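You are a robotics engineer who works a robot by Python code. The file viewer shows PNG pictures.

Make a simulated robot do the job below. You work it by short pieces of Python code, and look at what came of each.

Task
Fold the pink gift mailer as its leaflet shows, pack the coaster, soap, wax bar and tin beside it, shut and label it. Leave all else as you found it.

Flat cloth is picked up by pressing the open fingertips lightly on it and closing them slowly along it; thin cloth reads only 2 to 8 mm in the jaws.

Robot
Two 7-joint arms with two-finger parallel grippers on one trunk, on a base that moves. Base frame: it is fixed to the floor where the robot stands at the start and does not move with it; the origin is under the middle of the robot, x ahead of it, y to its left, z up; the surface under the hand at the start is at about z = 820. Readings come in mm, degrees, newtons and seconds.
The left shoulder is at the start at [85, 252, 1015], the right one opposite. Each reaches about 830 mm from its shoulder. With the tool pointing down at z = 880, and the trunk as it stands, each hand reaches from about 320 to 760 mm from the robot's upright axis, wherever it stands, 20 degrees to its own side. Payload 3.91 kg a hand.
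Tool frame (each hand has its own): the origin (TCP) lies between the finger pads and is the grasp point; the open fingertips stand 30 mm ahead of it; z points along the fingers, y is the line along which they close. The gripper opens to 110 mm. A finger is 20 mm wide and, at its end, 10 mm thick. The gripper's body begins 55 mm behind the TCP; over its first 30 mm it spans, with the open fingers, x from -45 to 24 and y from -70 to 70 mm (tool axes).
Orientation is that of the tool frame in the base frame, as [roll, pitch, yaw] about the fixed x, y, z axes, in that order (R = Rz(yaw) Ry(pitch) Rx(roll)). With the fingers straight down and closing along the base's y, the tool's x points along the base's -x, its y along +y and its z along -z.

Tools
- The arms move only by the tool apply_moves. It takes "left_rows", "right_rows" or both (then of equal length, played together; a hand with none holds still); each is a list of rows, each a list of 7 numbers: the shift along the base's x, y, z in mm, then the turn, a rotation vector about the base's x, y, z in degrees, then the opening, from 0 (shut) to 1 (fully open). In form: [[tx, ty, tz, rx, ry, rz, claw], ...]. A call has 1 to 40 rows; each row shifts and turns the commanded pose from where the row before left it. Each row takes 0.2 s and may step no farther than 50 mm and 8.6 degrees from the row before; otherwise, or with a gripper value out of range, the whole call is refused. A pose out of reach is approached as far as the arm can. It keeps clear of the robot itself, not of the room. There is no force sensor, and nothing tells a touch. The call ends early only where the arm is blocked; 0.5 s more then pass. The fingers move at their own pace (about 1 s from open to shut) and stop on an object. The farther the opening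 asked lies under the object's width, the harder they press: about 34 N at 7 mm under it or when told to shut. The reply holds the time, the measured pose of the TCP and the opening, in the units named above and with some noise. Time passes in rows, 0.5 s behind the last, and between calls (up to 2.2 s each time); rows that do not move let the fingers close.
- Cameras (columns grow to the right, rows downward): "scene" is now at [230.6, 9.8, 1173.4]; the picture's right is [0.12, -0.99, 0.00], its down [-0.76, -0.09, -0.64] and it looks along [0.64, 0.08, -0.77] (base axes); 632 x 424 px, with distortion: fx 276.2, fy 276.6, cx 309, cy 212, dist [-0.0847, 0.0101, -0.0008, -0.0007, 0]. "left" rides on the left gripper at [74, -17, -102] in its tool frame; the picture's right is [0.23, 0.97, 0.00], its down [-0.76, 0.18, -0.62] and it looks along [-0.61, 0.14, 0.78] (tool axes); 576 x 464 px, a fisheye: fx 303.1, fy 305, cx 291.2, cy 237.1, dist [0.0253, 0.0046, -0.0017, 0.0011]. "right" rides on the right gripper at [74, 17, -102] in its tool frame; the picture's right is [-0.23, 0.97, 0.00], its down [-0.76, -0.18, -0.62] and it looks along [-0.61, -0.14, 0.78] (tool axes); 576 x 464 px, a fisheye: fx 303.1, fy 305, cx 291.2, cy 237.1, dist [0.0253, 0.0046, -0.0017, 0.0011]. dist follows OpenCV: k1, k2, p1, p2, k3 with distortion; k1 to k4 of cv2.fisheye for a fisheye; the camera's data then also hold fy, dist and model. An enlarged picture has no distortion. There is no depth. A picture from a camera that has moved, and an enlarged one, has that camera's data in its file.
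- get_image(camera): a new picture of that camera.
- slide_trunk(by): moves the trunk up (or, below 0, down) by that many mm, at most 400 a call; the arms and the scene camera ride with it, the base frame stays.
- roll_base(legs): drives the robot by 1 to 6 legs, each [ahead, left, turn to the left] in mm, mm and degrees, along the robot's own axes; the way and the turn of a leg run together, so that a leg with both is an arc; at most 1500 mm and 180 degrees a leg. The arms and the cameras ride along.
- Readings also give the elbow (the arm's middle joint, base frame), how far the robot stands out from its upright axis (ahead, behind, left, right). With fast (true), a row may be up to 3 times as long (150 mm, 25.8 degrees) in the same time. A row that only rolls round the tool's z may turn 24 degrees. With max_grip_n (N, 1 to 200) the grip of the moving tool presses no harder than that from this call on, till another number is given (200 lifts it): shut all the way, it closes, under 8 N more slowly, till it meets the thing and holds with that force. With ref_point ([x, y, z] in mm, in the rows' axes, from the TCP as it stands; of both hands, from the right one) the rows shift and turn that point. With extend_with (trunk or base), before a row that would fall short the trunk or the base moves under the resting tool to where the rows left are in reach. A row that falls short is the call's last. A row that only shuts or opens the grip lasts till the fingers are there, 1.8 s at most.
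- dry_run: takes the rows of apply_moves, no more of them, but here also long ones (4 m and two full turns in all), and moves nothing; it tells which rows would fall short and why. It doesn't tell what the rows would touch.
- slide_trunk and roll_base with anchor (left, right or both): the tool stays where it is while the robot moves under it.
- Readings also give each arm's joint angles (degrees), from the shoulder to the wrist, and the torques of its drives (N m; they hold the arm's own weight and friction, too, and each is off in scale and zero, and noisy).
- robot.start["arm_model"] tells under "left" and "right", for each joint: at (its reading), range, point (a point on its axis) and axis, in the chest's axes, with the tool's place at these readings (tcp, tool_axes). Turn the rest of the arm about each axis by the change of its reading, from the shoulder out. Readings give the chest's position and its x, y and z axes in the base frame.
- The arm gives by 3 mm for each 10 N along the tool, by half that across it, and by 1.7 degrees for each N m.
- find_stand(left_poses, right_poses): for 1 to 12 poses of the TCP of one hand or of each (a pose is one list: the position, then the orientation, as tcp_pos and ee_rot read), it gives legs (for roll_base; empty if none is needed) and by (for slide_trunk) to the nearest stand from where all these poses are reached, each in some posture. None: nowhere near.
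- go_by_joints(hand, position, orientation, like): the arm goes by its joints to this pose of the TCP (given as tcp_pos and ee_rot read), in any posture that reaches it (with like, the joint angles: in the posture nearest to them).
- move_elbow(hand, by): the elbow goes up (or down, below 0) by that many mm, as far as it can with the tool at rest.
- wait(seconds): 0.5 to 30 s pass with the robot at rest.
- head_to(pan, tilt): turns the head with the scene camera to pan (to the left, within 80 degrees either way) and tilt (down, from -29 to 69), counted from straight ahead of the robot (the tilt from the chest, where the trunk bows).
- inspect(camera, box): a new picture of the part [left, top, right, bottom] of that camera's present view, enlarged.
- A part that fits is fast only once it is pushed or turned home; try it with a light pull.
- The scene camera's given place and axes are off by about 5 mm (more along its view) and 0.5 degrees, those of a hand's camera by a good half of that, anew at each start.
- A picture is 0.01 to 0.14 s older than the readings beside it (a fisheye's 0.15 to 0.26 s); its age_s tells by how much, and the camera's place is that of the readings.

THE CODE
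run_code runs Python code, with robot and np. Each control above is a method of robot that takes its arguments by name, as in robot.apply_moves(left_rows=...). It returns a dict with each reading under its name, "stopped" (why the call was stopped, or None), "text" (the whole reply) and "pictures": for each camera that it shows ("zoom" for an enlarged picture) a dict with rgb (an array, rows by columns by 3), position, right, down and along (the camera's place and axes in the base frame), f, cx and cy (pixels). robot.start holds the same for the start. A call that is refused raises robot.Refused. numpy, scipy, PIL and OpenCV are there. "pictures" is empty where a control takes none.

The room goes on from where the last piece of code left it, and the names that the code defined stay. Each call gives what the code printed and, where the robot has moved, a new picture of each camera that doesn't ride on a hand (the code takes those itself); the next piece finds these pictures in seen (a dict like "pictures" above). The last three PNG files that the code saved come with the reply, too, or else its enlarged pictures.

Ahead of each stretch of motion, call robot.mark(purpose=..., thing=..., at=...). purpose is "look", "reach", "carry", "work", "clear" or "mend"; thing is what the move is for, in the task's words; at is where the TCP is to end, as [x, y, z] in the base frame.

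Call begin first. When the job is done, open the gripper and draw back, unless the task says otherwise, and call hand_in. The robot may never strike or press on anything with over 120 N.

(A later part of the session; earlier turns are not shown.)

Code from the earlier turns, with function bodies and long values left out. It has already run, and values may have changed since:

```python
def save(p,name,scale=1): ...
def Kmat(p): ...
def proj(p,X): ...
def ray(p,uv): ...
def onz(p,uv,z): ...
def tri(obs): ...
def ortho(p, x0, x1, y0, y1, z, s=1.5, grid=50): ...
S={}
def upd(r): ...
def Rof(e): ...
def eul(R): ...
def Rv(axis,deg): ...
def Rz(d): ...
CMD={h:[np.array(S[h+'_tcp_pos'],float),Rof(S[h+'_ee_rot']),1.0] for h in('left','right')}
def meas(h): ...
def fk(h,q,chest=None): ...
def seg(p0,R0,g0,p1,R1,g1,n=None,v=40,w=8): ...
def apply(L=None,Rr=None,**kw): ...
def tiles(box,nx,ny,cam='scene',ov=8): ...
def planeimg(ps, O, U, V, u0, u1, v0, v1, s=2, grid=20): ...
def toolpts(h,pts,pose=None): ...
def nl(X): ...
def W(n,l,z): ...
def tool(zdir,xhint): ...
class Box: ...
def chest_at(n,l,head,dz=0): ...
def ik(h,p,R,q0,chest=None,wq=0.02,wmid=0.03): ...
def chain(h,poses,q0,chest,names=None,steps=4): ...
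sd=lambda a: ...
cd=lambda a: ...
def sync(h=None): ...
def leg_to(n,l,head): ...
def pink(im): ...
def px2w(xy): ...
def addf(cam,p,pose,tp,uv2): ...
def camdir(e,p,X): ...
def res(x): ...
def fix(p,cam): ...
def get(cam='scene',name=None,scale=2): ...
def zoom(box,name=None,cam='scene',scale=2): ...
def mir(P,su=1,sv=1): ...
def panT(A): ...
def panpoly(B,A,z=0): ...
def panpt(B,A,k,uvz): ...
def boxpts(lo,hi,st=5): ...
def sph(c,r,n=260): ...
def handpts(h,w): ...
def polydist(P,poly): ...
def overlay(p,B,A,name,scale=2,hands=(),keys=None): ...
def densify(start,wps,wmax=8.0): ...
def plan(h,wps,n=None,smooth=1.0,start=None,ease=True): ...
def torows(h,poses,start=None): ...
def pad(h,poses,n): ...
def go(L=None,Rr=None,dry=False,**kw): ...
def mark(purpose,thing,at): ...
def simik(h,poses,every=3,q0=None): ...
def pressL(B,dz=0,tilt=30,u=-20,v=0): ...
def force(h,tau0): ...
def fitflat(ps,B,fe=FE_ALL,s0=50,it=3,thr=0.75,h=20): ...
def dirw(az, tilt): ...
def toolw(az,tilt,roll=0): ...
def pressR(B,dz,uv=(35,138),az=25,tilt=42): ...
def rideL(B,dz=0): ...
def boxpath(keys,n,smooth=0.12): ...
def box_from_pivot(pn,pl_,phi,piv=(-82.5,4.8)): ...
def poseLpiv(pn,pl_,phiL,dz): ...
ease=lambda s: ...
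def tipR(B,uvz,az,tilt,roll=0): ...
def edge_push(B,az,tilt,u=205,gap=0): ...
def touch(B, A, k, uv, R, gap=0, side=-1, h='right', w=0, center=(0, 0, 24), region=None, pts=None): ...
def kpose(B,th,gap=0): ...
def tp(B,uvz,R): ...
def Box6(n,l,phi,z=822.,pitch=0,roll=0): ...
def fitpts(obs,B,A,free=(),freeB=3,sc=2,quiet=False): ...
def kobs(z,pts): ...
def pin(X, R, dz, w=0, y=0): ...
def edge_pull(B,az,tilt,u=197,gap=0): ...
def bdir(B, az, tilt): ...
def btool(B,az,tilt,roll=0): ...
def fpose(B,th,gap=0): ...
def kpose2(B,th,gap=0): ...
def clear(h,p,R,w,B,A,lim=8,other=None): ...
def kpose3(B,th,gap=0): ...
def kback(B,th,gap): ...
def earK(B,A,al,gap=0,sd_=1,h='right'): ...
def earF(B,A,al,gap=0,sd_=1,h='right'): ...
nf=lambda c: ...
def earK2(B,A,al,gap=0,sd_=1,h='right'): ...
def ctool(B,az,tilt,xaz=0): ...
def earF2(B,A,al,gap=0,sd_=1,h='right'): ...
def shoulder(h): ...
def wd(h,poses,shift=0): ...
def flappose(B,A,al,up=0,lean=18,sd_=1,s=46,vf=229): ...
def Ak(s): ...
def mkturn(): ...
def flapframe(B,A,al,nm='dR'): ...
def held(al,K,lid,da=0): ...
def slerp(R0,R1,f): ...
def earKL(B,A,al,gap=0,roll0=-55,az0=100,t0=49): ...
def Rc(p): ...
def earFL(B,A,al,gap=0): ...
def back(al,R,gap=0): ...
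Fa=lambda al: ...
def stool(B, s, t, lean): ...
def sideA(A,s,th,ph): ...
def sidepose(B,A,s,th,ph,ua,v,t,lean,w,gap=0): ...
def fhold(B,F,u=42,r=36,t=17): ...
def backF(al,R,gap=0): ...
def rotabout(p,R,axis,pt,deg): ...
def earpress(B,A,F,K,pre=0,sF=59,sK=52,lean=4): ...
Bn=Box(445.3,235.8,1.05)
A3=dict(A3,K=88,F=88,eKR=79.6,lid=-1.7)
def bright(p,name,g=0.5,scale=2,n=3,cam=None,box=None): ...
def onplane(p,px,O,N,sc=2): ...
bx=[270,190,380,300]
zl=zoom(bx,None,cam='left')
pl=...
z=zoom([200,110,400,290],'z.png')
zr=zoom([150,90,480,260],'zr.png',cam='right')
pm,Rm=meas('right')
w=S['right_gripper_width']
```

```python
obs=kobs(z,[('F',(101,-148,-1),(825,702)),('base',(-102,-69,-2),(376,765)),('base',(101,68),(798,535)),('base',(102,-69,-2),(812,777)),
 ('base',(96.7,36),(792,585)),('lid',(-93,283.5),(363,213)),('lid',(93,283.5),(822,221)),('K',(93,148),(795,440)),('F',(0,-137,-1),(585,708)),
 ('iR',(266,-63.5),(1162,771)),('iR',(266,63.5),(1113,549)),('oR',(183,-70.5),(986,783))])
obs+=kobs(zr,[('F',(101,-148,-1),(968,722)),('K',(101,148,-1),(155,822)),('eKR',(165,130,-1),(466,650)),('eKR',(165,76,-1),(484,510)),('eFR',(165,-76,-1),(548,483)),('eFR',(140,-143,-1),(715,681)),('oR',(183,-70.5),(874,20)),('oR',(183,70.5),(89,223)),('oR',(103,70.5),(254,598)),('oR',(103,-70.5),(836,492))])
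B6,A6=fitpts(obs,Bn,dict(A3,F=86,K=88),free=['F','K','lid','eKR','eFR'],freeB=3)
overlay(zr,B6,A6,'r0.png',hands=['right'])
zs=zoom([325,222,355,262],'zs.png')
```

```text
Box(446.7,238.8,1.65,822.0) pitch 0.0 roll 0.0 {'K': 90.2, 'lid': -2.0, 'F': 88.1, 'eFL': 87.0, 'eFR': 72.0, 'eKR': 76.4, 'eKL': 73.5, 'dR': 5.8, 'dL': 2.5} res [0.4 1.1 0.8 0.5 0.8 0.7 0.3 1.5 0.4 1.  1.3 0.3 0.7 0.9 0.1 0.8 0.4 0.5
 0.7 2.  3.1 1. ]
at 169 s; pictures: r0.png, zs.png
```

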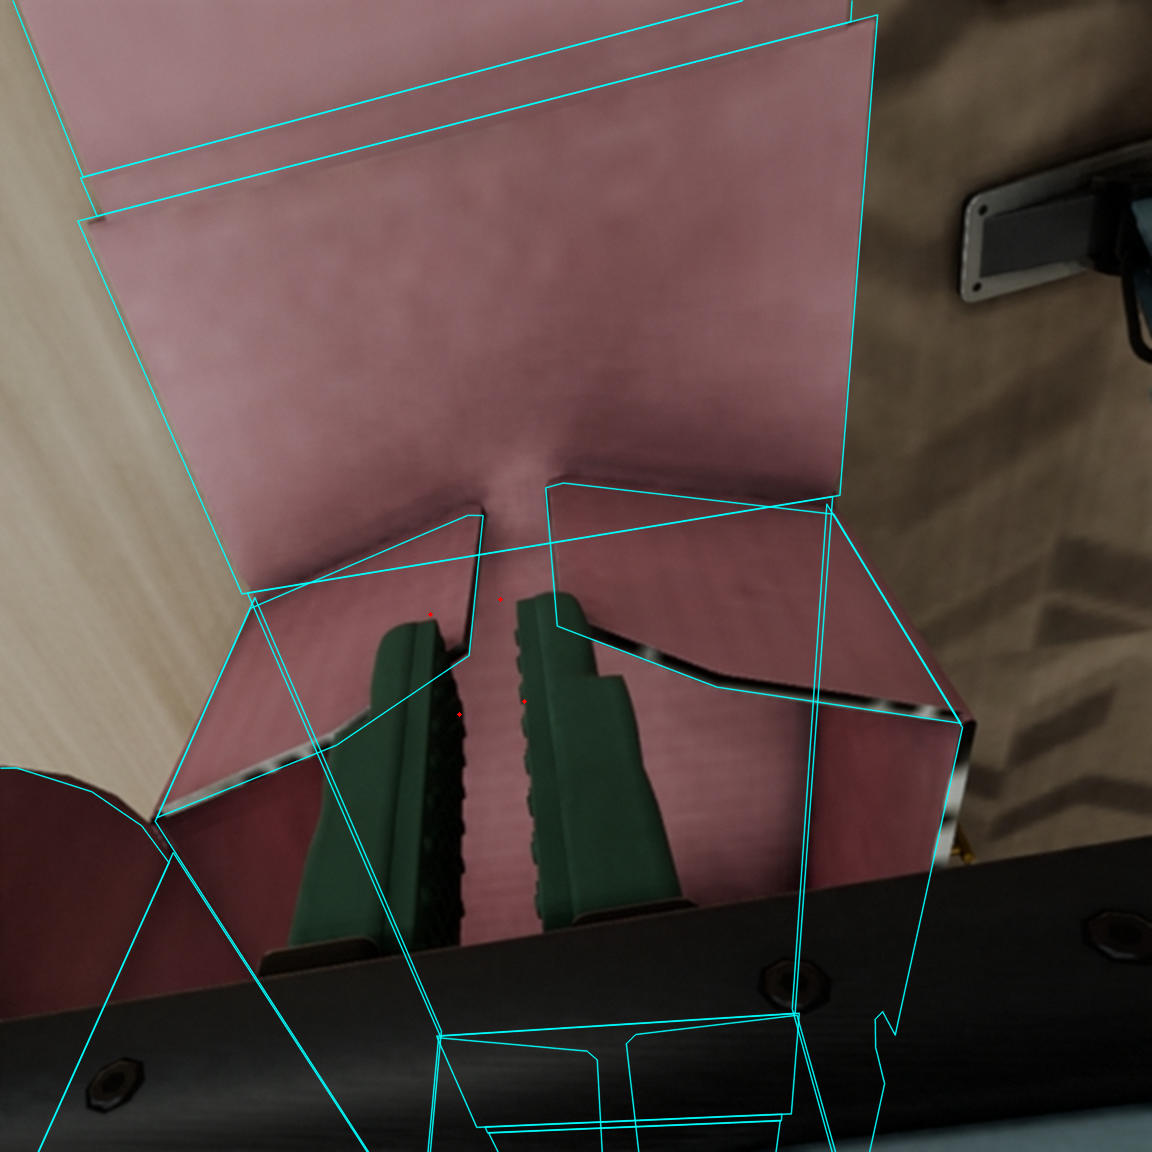

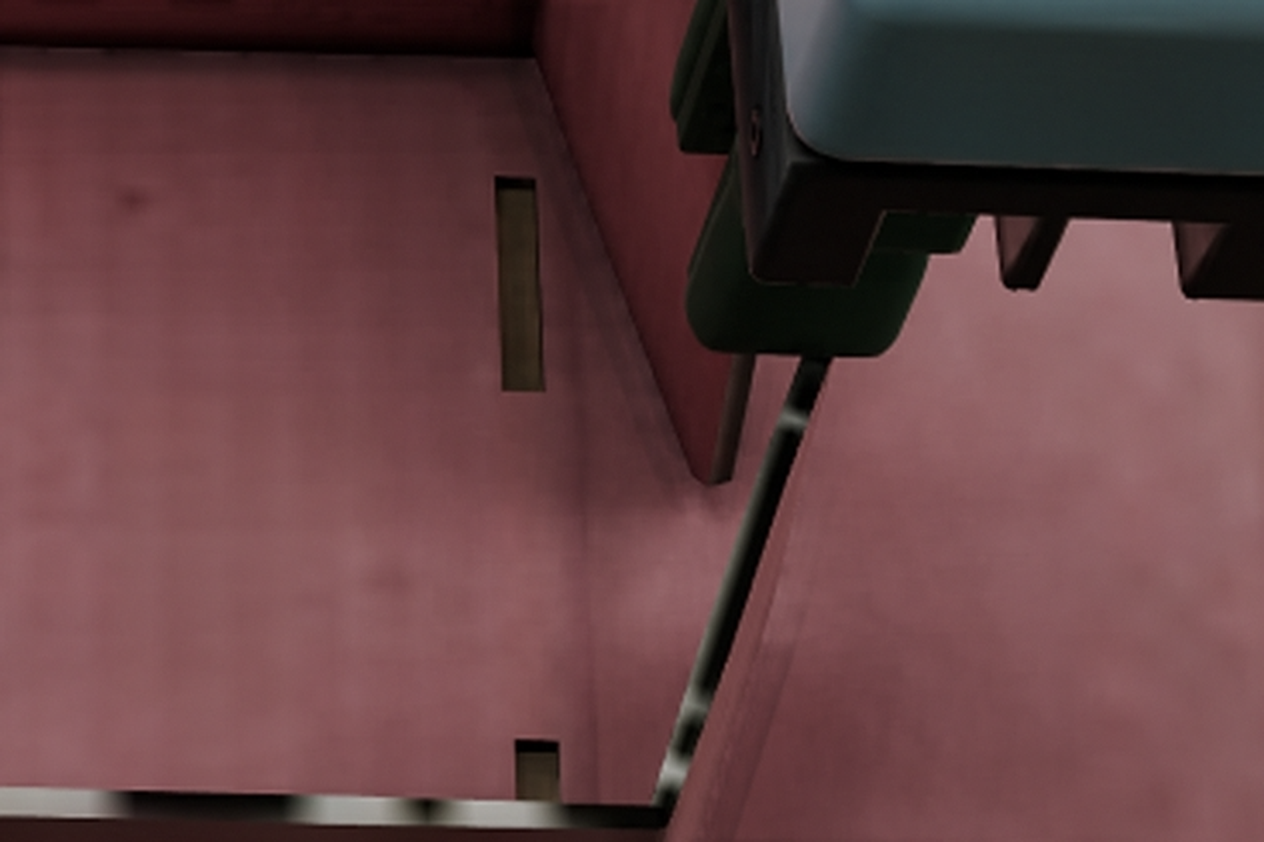

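```python
Bn=Box(446.7,238.0,1.4)
pm,Rm=meas('left'); print(Bn.inv(pm+30*Rm[:,2]).round(1))
u_=-99.8
pl=[(*tp(Bn,(-98,3,22),stool(Bn,-1,14,0)),17/110),(*tp(Bn,(-99,8,18),stool(Bn,-1,18,0)),12/110),(*tp(Bn,(u_,12,14),stool(Bn,-1,22,0)),0),(*tp(Bn,(u_,13,11),stool(Bn,-1,22,0)),0),(*tp(Bn,(u_,13,10),stool(Bn,-1,22,0)),0)]
pl+=[(*tp(Bn,(u_,12.5,zz),stool(Bn,-1,22,0)),0) for zz in (6,2,-2,-5,-8)]
mark('mend','pink gift mailer: press the left inner wall out and its top down again',pl[-1][0])
r=go(pl,None,max_grip_n=7)
pm,Rm=meas('left'); print('palm edge',Bn.inv(pm+Rm@[24,0,-55]).round(1),'tip corner',Bn.inv(pm+Rm@[10,0,30]).round(1),S['left_joint torques'])
l0=get('left','l0.png')
bright(zl,'b1.png',0.45,2,3,'left',[270,130,400,290])
z=zoom([200,150,360,290],'z.png')
```

```text
[-96.7  -0.8  24.8]
left tcp [545.1 137.9 856.1] rot [-179.9, 21.4, 155.5] w 11.0 err [-1.   1.1 14.3] 0.7 q [68.5, 31.9, -71.2, 107.1, 37.5, -86.5, 66.4]
right tcp [455.1 -62.7 917.7] rot [-175.4, 3.9, -112.8] w 11.4 err [-2.9 -1.1  3.6] 0.3 q [120.1, 22.1, -123.1, 100.0, 92.9, -55.3, -15.0]
palm edge [-100.7  -42.5   76.6] tip corner [-100.3    1.6    2.5] [0.0, -0.26, -3.1, -2.34, 0.61, 1.53, 0.0]
at 171 s; pictures: scene, l0.png, b1.png, z.png
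```

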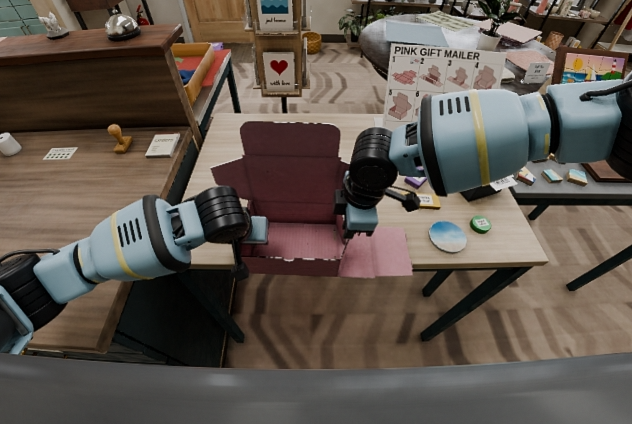

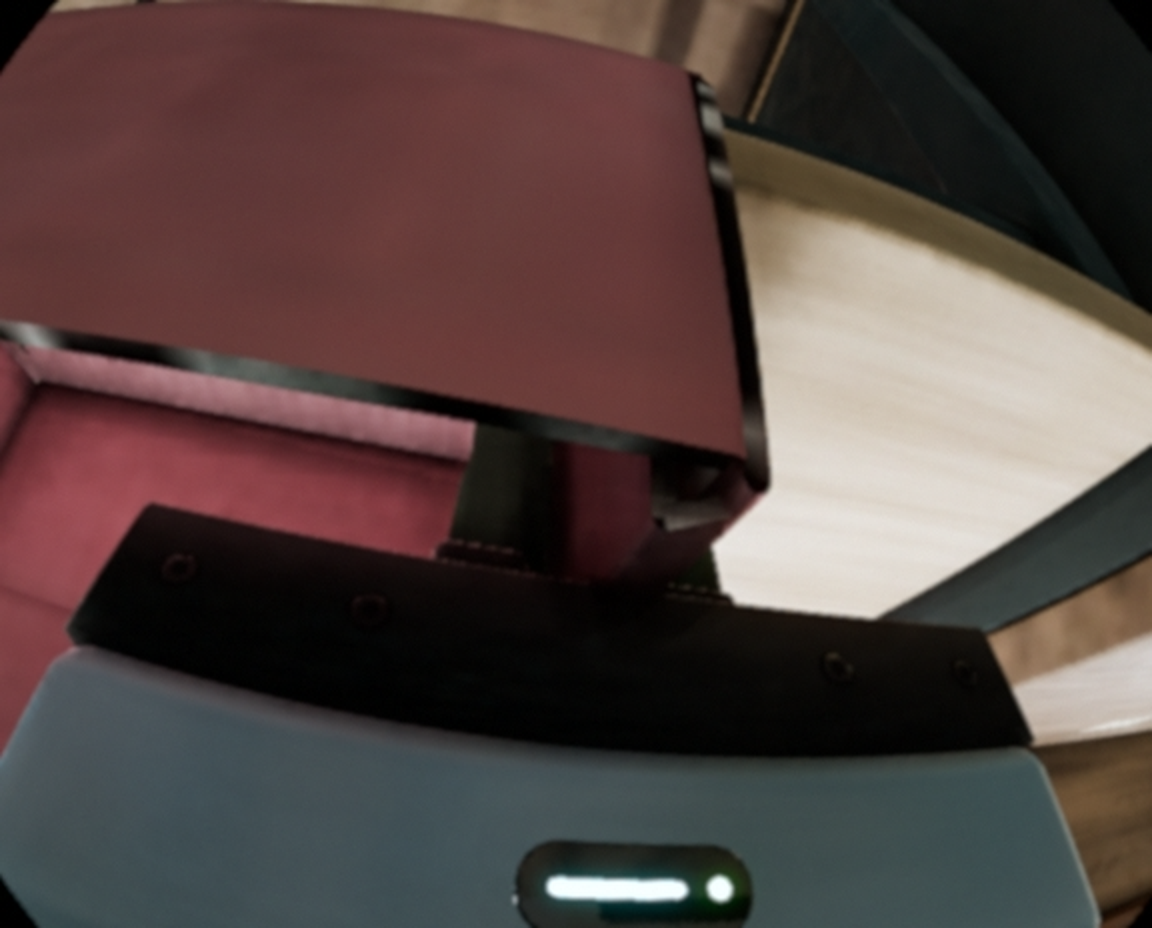

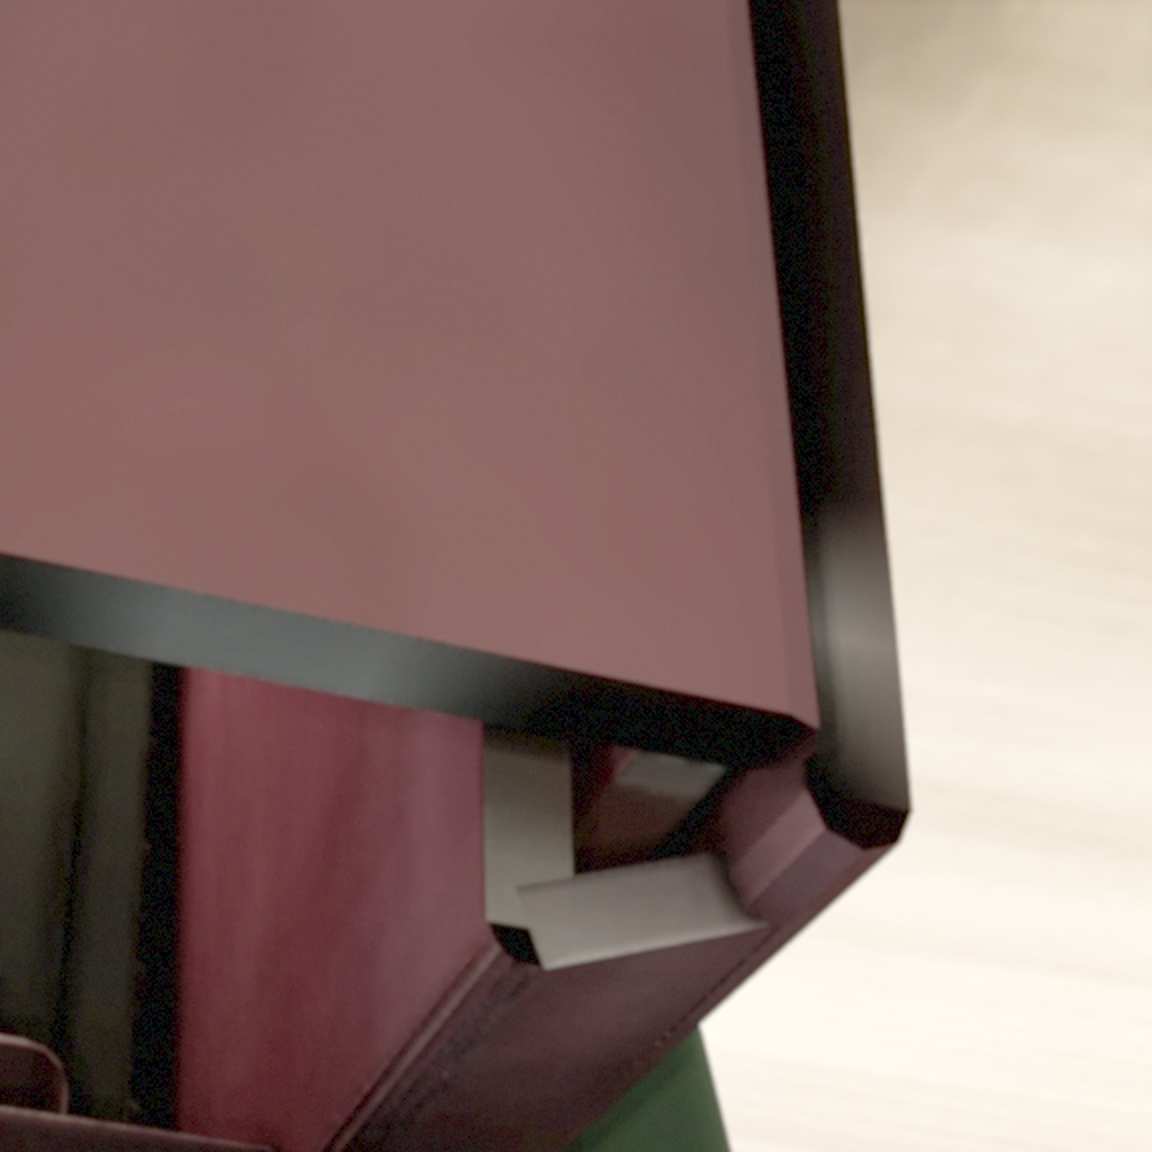

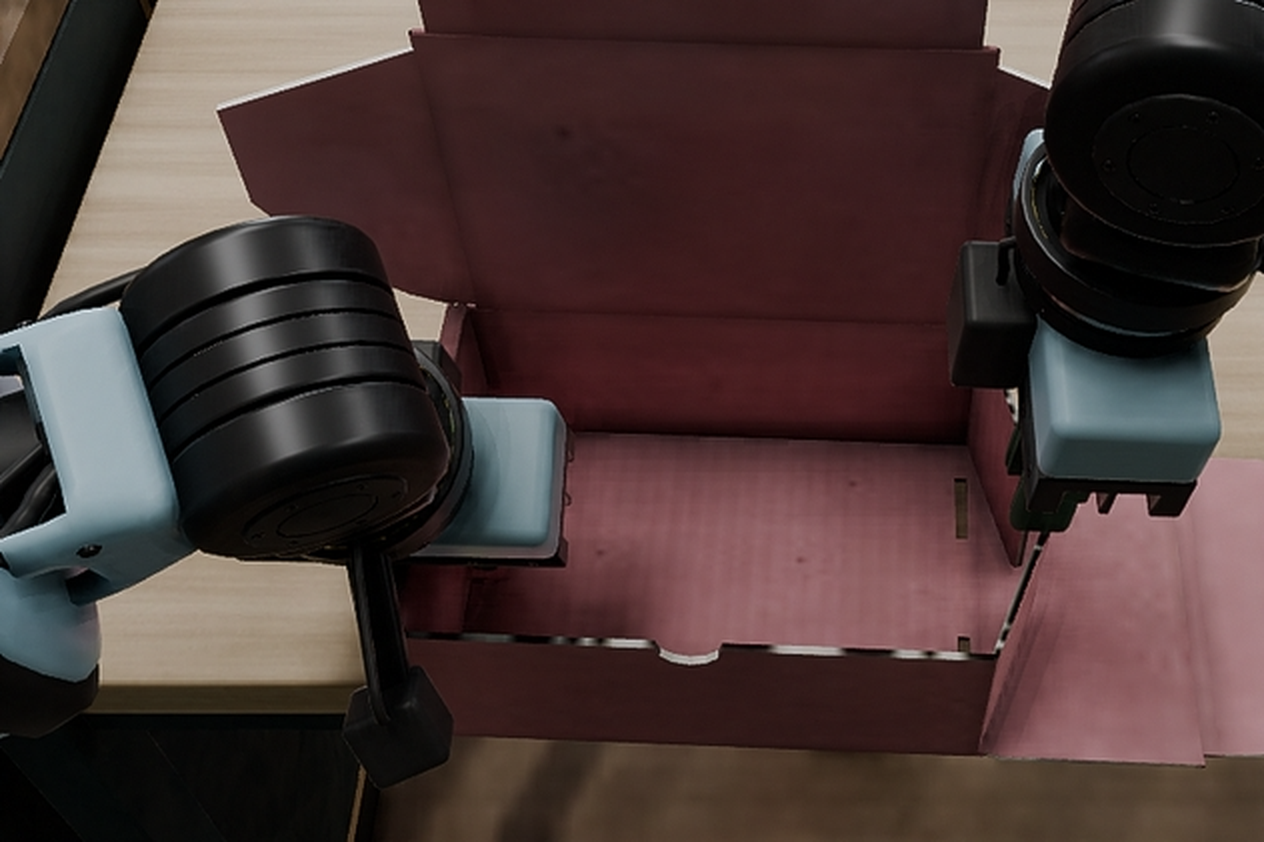

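```python
obs=kobs(z,[('F',(101,-148,-1),(998,657)),('base',(102,-69,-2),(980,755)),('base',(101,68),(968,446)),('base',(96.7,36),(961,508)),('lid',(-93,283.5),(409,31)),('lid',(93,283.5),(999,48)),('dL',(-162.5,251),(217,109)),('F',(0,-137,-1),(689,662)),('oR',(183,-70.5),(1205,767))])
B6,A6=fitpts(obs,Bn,dict(A3,F=88,K=90),free=['F','K','lid','dL'],freeB=3)
A6=sideA(A6,-1,90,180)
overlay(l0,B6,A6,'l0.png',hands=['left'])
print('cam',B6.inv(l0['position']).round(1))
for nm,px,v0 in [('outer bottom corner',(700,76),-70.0),('outer top out',(768,487),-70.0),('ridge top in',(665,530),-66),('F top',(742,458),-73)]:
    print(nm,B6.inv(onplane(l0,[px],B6.p(0,v0,0),B6.V)[0]).round(1))
print('back floor line',B6.inv(onplane(l0,[(40,384),(250,421),(468,462)],B6.p(0,68,0),B6.V)).round(1))
pm,Rm=meas('left'); print('palm edge',B6.inv(pm+Rm@[24,0,-55]).round(1),'tip corner',B6.inv(pm+Rm@[10,0,30]).round(1))
bright(z,'b2.png',0.5,2,4,'scene',[228,232,278,272])
```

```text
Box(448.0,239.6,2.51,822.0) pitch 0.0 roll 0.0 {'K': 81.4, 'lid': 13.2, 'F': 87.8, 'eFL': 87.0, 'eFR': 75.0, 'eKR': 79.6, 'eKL': 73.5, 'dR': 5.8, 'dL': 4.9} res [0.2 0.1 0.7 0.8 0.3 0.2 0.1 0.3 0.6]
cam [ -81.9 -104.1  101.5]
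outer bottom corner [-100.8  -70.     6.6]
outer top out [-101.9  -70.    79. ]
ridge top in [-95.3 -66.   81.8]
F top [-98.3 -73.   79.1]
back floor line [[ 97.8  68.    1.9]
 [  2.1  68.    0.7]
 [-74.5  68.    0.8]]
palm edge [-98.2 -45.7  76.6] tip corner [-98.7  -1.6   2.5]
at 171 s; pictures: l0.png, b2.png
```

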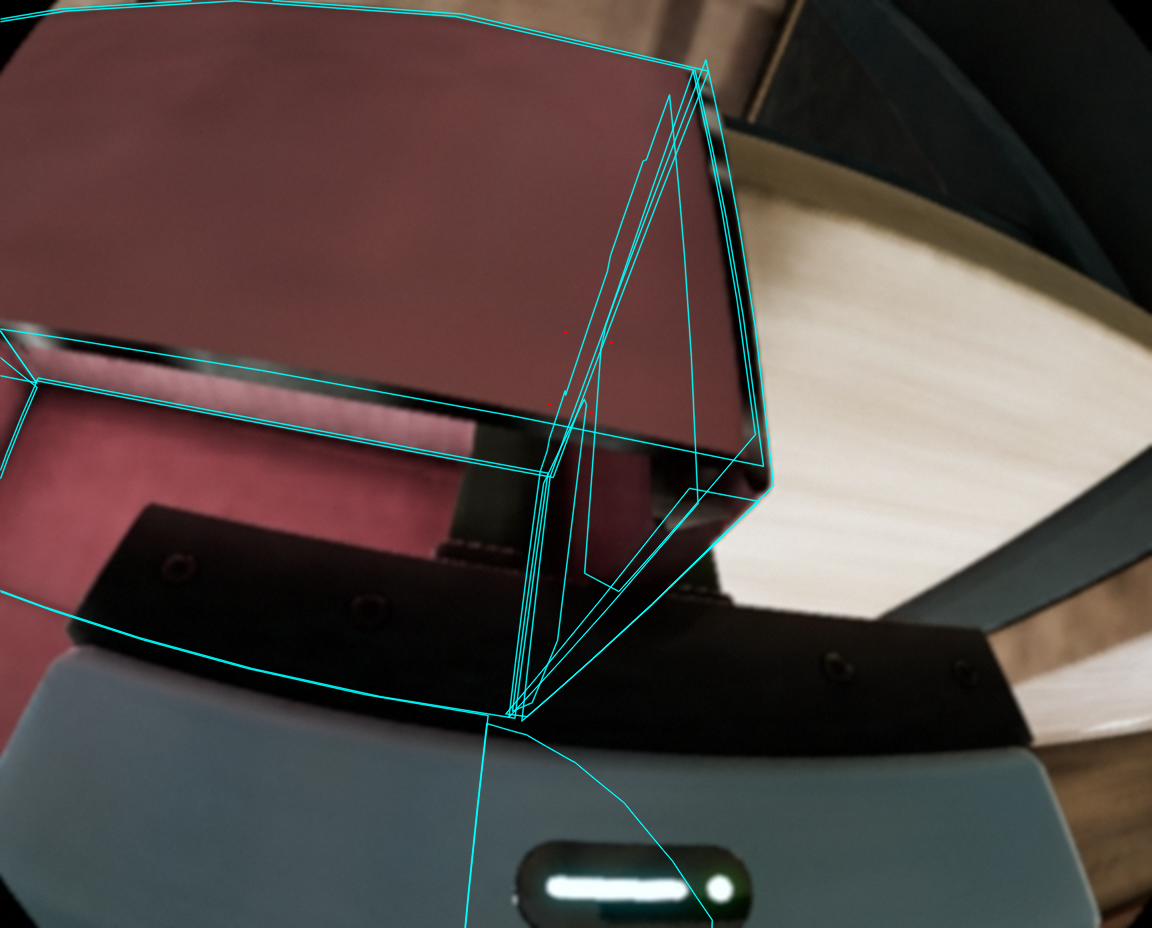

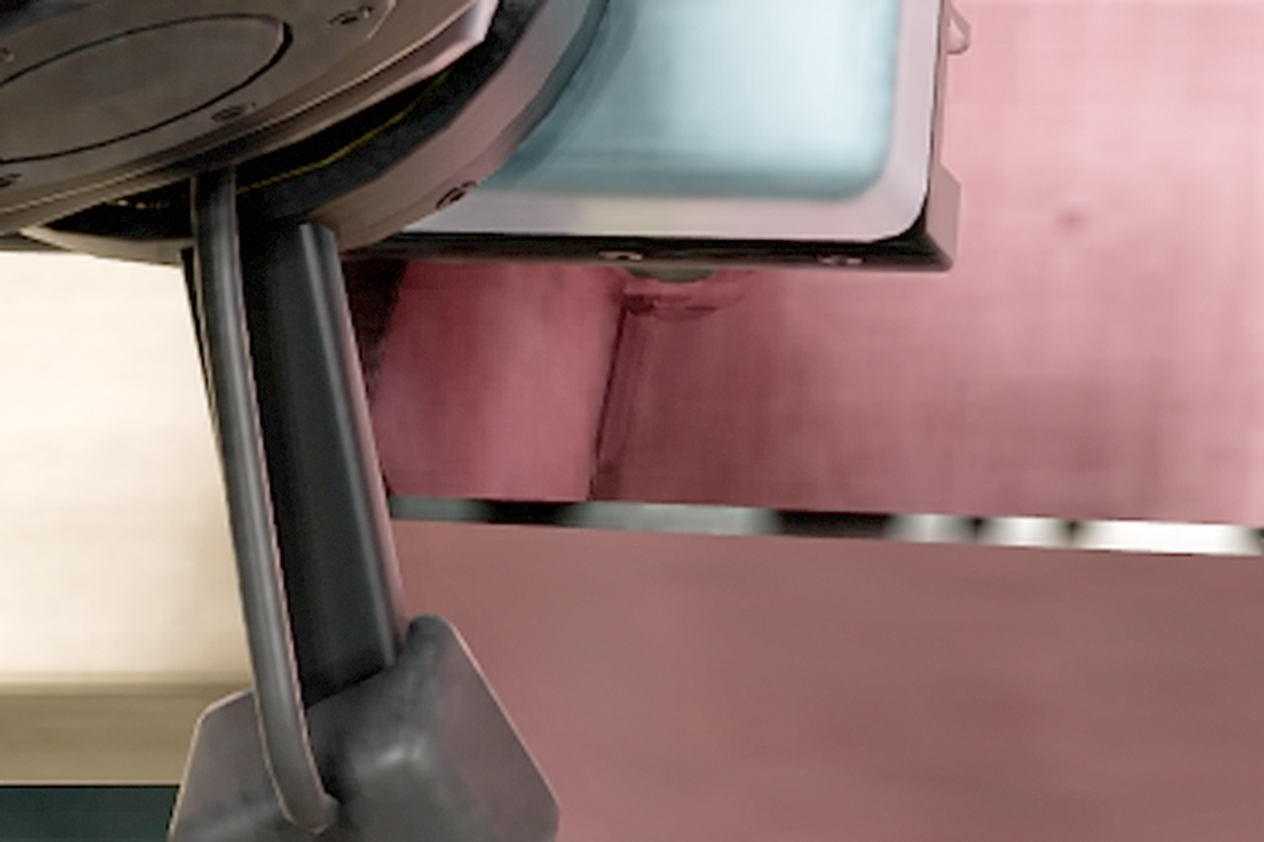

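```python
p0,R0,_=CMD['left']
r=go([(p0,R0,0)]*3,None,max_grip_n=22)
pm,Rm=meas('left'); print('palm edge',B6.inv(pm+Rm@[24,0,-55]).round(1),'tip corner',B6.inv(pm+Rm@[10,0,30]).round(1),S['left_joint torques'])
bright(zl,'b1.png',0.45,2,3,'left',[270,130,400,290])
bright(z,'b2.png',0.5,2,4,'scene',[228,232,278,272])
```

```text
left tcp [545.2 137.9 856. ] rot [-180.0, 21.1, 155.6] w 10.2 err [-0.9  1.1 14.2] 0.9 q [68.5, 31.9, -71.2, 107.1, 37.6, -86.5, 66.3]
right tcp [454.8 -62.7 917.7] rot [-175.5, 3.8, -112.8] w 11.4 err [-3.2 -1.1  3.6] 0.3 q [120.1, 22.1, -123.1, 100.0, 92.9, -55.3, -15.0]
palm edge [-98.1 -45.3  76.7] tip corner [-98.8  -1.7   2.4] [1.1, -0.27, -2.37, -1.5, 0.52, 1.44, 0.02]
at 172 s; pictures: scene, b1.png, b2.png
```

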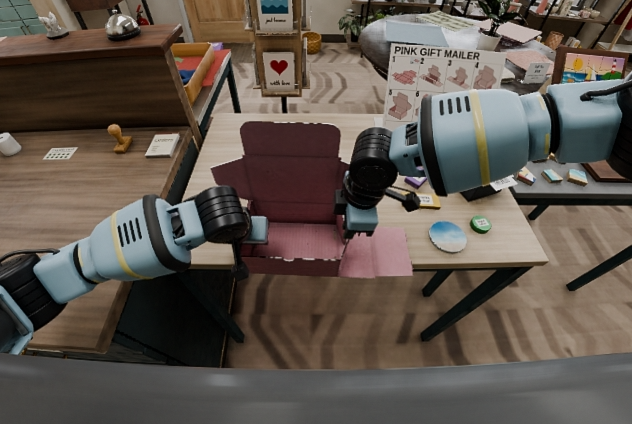

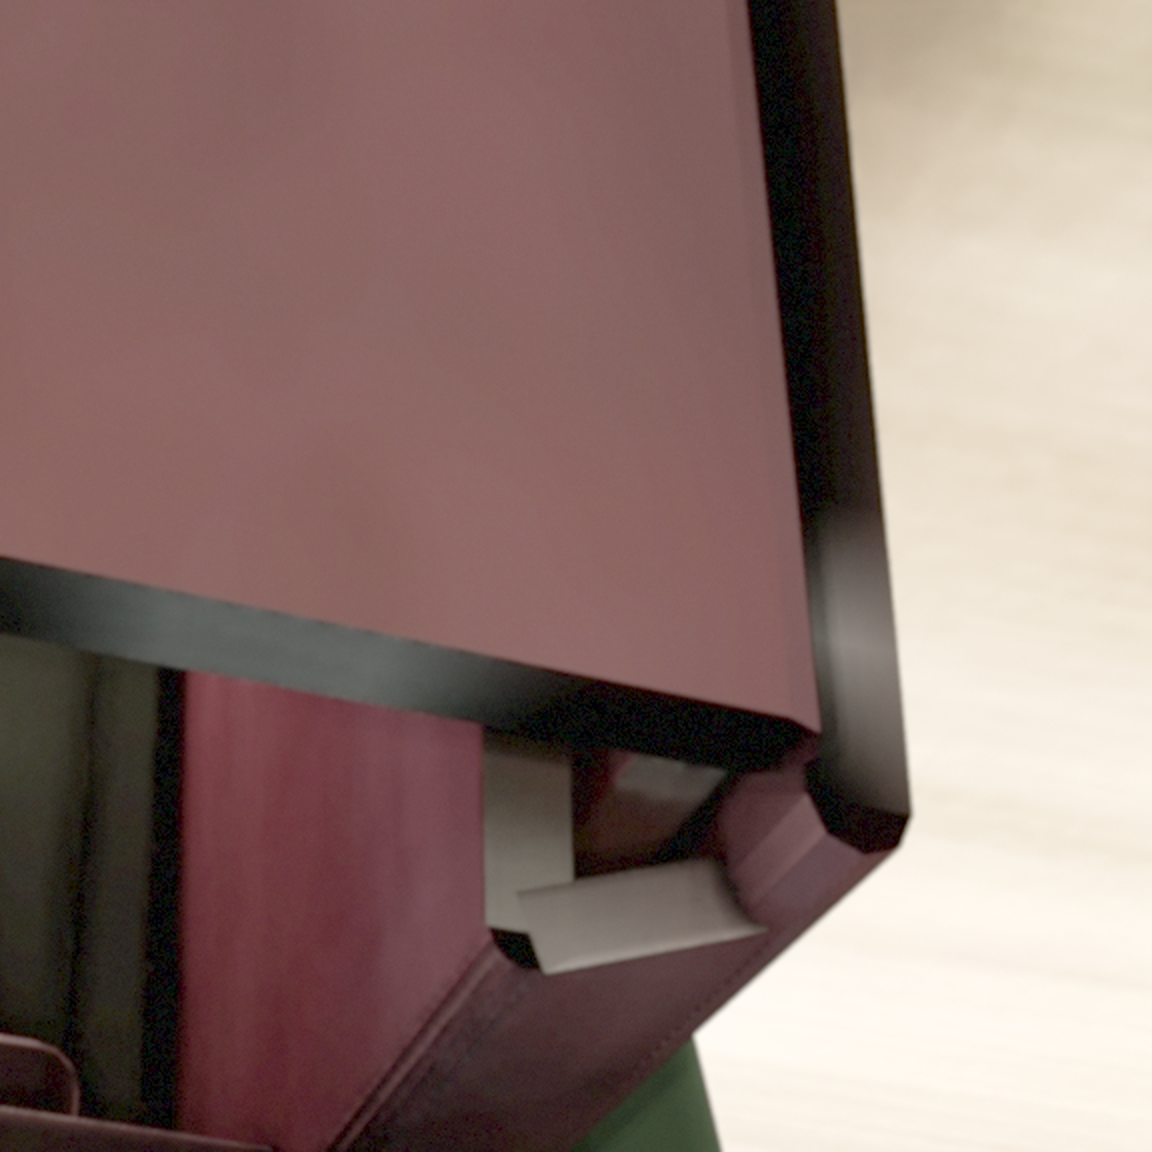

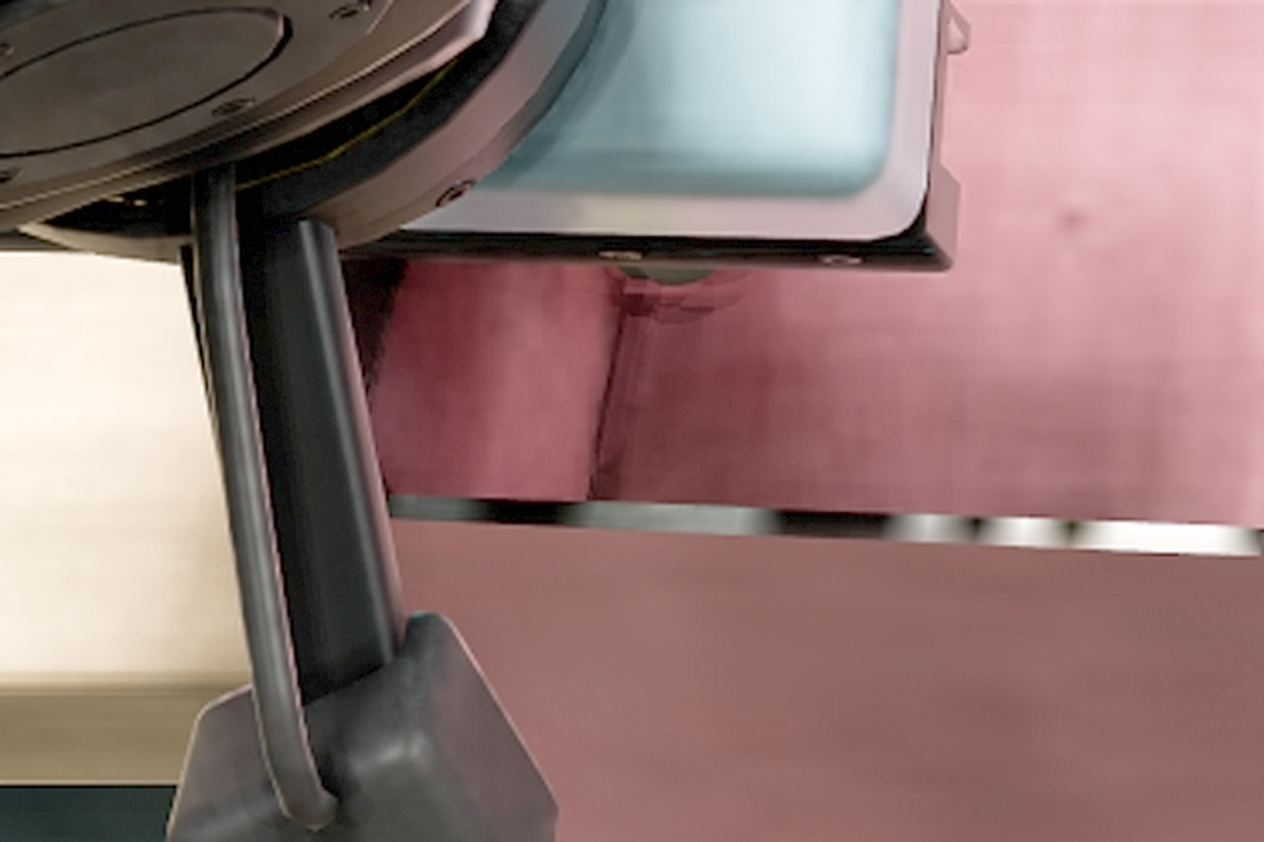

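```python
Bn=Box(448.0,239.6,2.51)
pm,Rm=meas('left'); piv=Bn.inv(pm+Rm@[20,0,-55]); print(piv.round(1))
def palm(t,z,v=piv[1],u=-99.3):
    R=stool(Bn,-1,t,0); return Bn.p(u,v,z)-R@np.array([20,0,-55.]),R
pl=[(*palm(24,piv[2]-11),0),(*palm(27,piv[2]-8),0),(*palm(30,piv[2]-4),0),(*palm(30,piv[2]-0.5),0)]
print([Bn.inv(a[0]+30*a[1][:,2]).round(1).tolist() for a in pl])
r=go(pl,None,max_grip_n=7)
r=go([pl[-1]]*2,None,max_grip_n=18)
pm,Rm=meas('left'); print('palm',Bn.inv(pm+Rm@[20,0,-55]).round(1),'tip corner',Bn.inv(pm+Rm@[10,0,30]).round(1),S['left_joint torques'])
l0=get('left','l0.png')
bright(z,'b2.png',0.5,2,4,'scene',[228,232,278,272])
```

```text
[-98.1 -41.6  78.1]
[[-99.3, 11.2, -2.4], [-99.3, 14.8, 3.5], [-99.3, 18.2, 10.5], [-99.3, 18.2, 14.0]]
left tcp [551.  135.7 862.5] rot [179.8, 28.1, 154.5] w 9.2 err [-0.2  0.   0.5] 1.9 q [67.5, 33.3, -72.3, 110.5, 30.1, -84.4, 68.1]
right tcp [455.9 -61.6 919.1] rot [-175.6, 3.8, -112.8] w 11.4 err [-2.1  0.   5. ] 0.2 q [120.4, 22.2, -122.9, 100.4, 93.1, -55.5, -14.9]
left tcp [550.9 135.7 862.6] rot [179.7, 28.2, 154.6] w 9.4 err [-0.3  0.   0.6] 1.8 q [67.5, 33.3, -72.3, 110.5, 29.9, -84.3, 68.2]
right tcp [455.8 -61.5 919.2] rot [-175.6, 3.8, -112.8] w 11.4 err [-2.2  0.1  5.1] 0.2 q [120.4, 22.2, -123.0, 100.4, 93.1, -55.5, -14.9]
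palm [-99.  -40.7  79.6] tip corner [-99.4   8.3   9.4] [12.85, -0.08, 6.18, 3.51, -1.11, 1.05, -0.02]
at 174 s; pictures: scene, l0.png, b2.png
```

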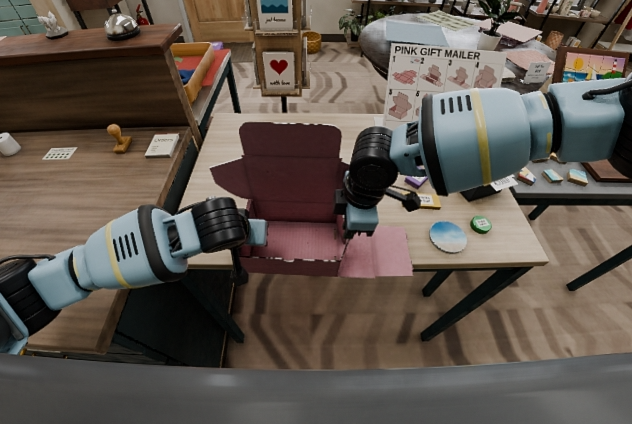

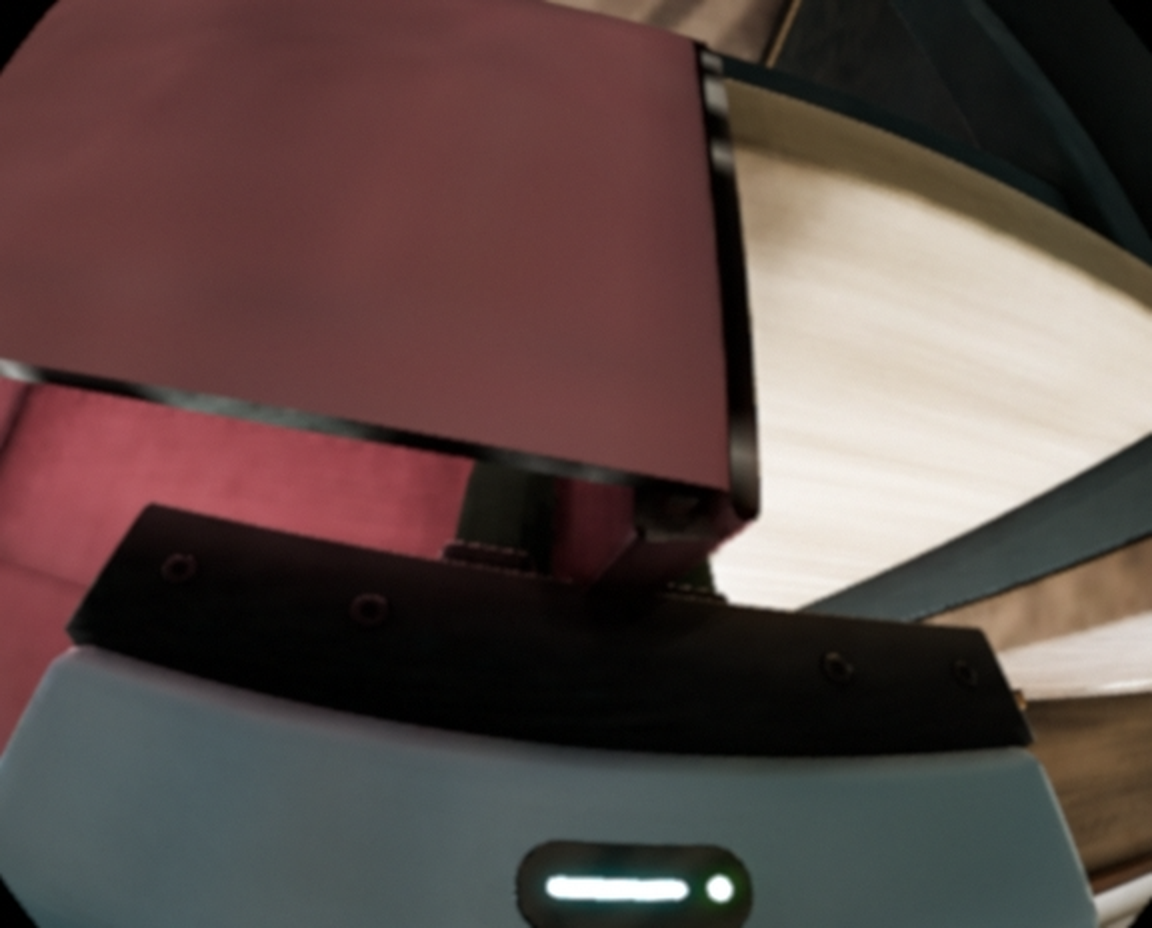

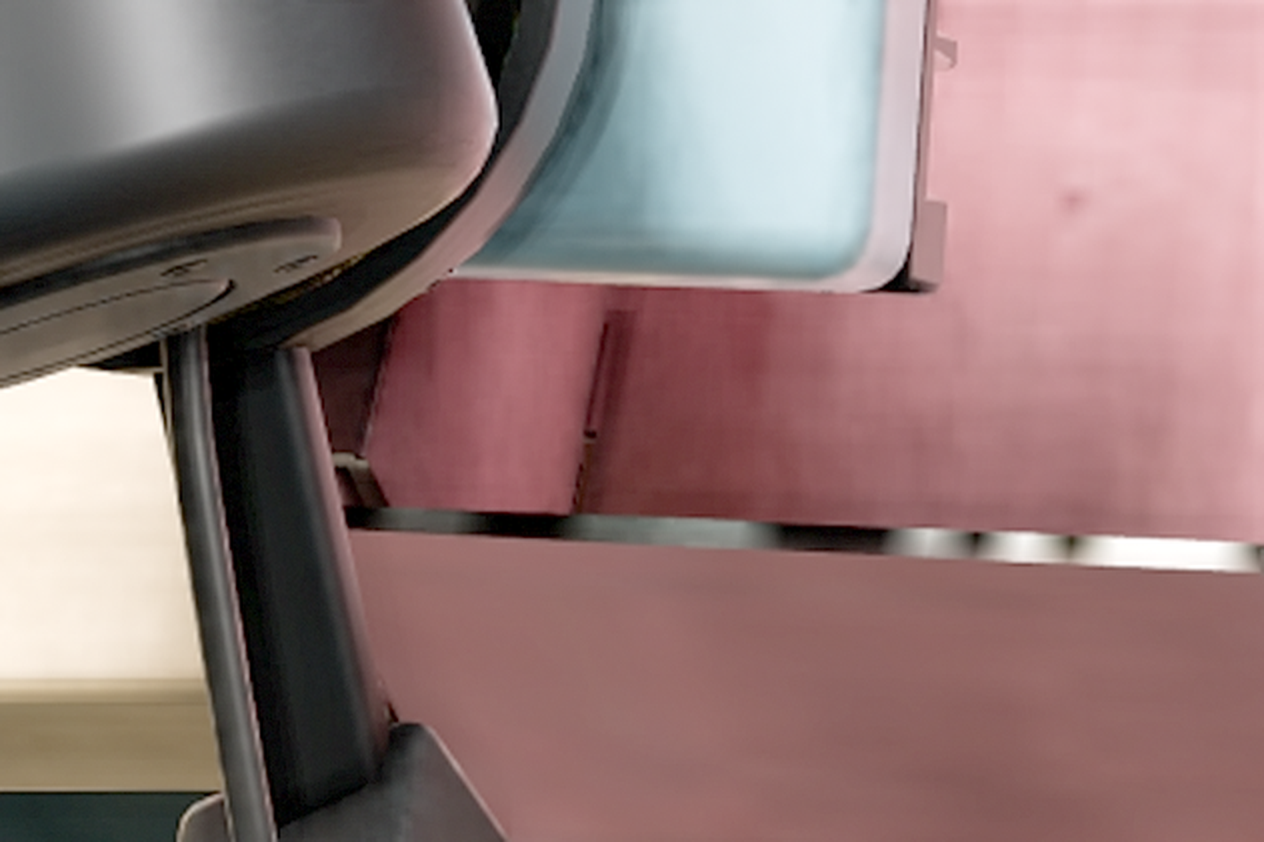

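```python
pl=[(*palm(29.5,piv[2]-d),0) for d in (4,8,12,15,17.5,17.5)]
r=go(pl,None,max_grip_n=10)
pm,Rm=meas('left'); print('palm',Bn.inv(pm+Rm@[20,0,-55]).round(1),'tip corner',Bn.inv(pm+Rm@[10,0,30]).round(1),S['left_joint torques'])
bright(zl,'b1.png',0.45,2,3,'left',[280,170,400,310])
bright(z,'b2.png',0.5,2,4,'scene',[228,232,278,272])
```

```text
left tcp [551.7 135.8 860.9] rot [-179.9, 27.0, 154.7] w 9.4 err [ 0.8 -0.  16.3] 2.5 q [67.5, 32.9, -71.7, 109.3, 31.6, -84.1, 67.0]
right tcp [456.2 -62.2 918.3] rot [-175.5, 3.9, -112.9] w 11.5 err [-1.8 -0.6  4.2] 0.2 q [120.1, 22.1, -123.0, 100.1, 92.9, -55.3, -15.0]
palm [-99.7 -39.2  78.8] tip corner [-99.6   8.3   7.6] [-2.43, 0.08, -5.15, -1.12, 1.2, 0.76, 0.13]
at 175 s; pictures: scene, b1.png, b2.png
```

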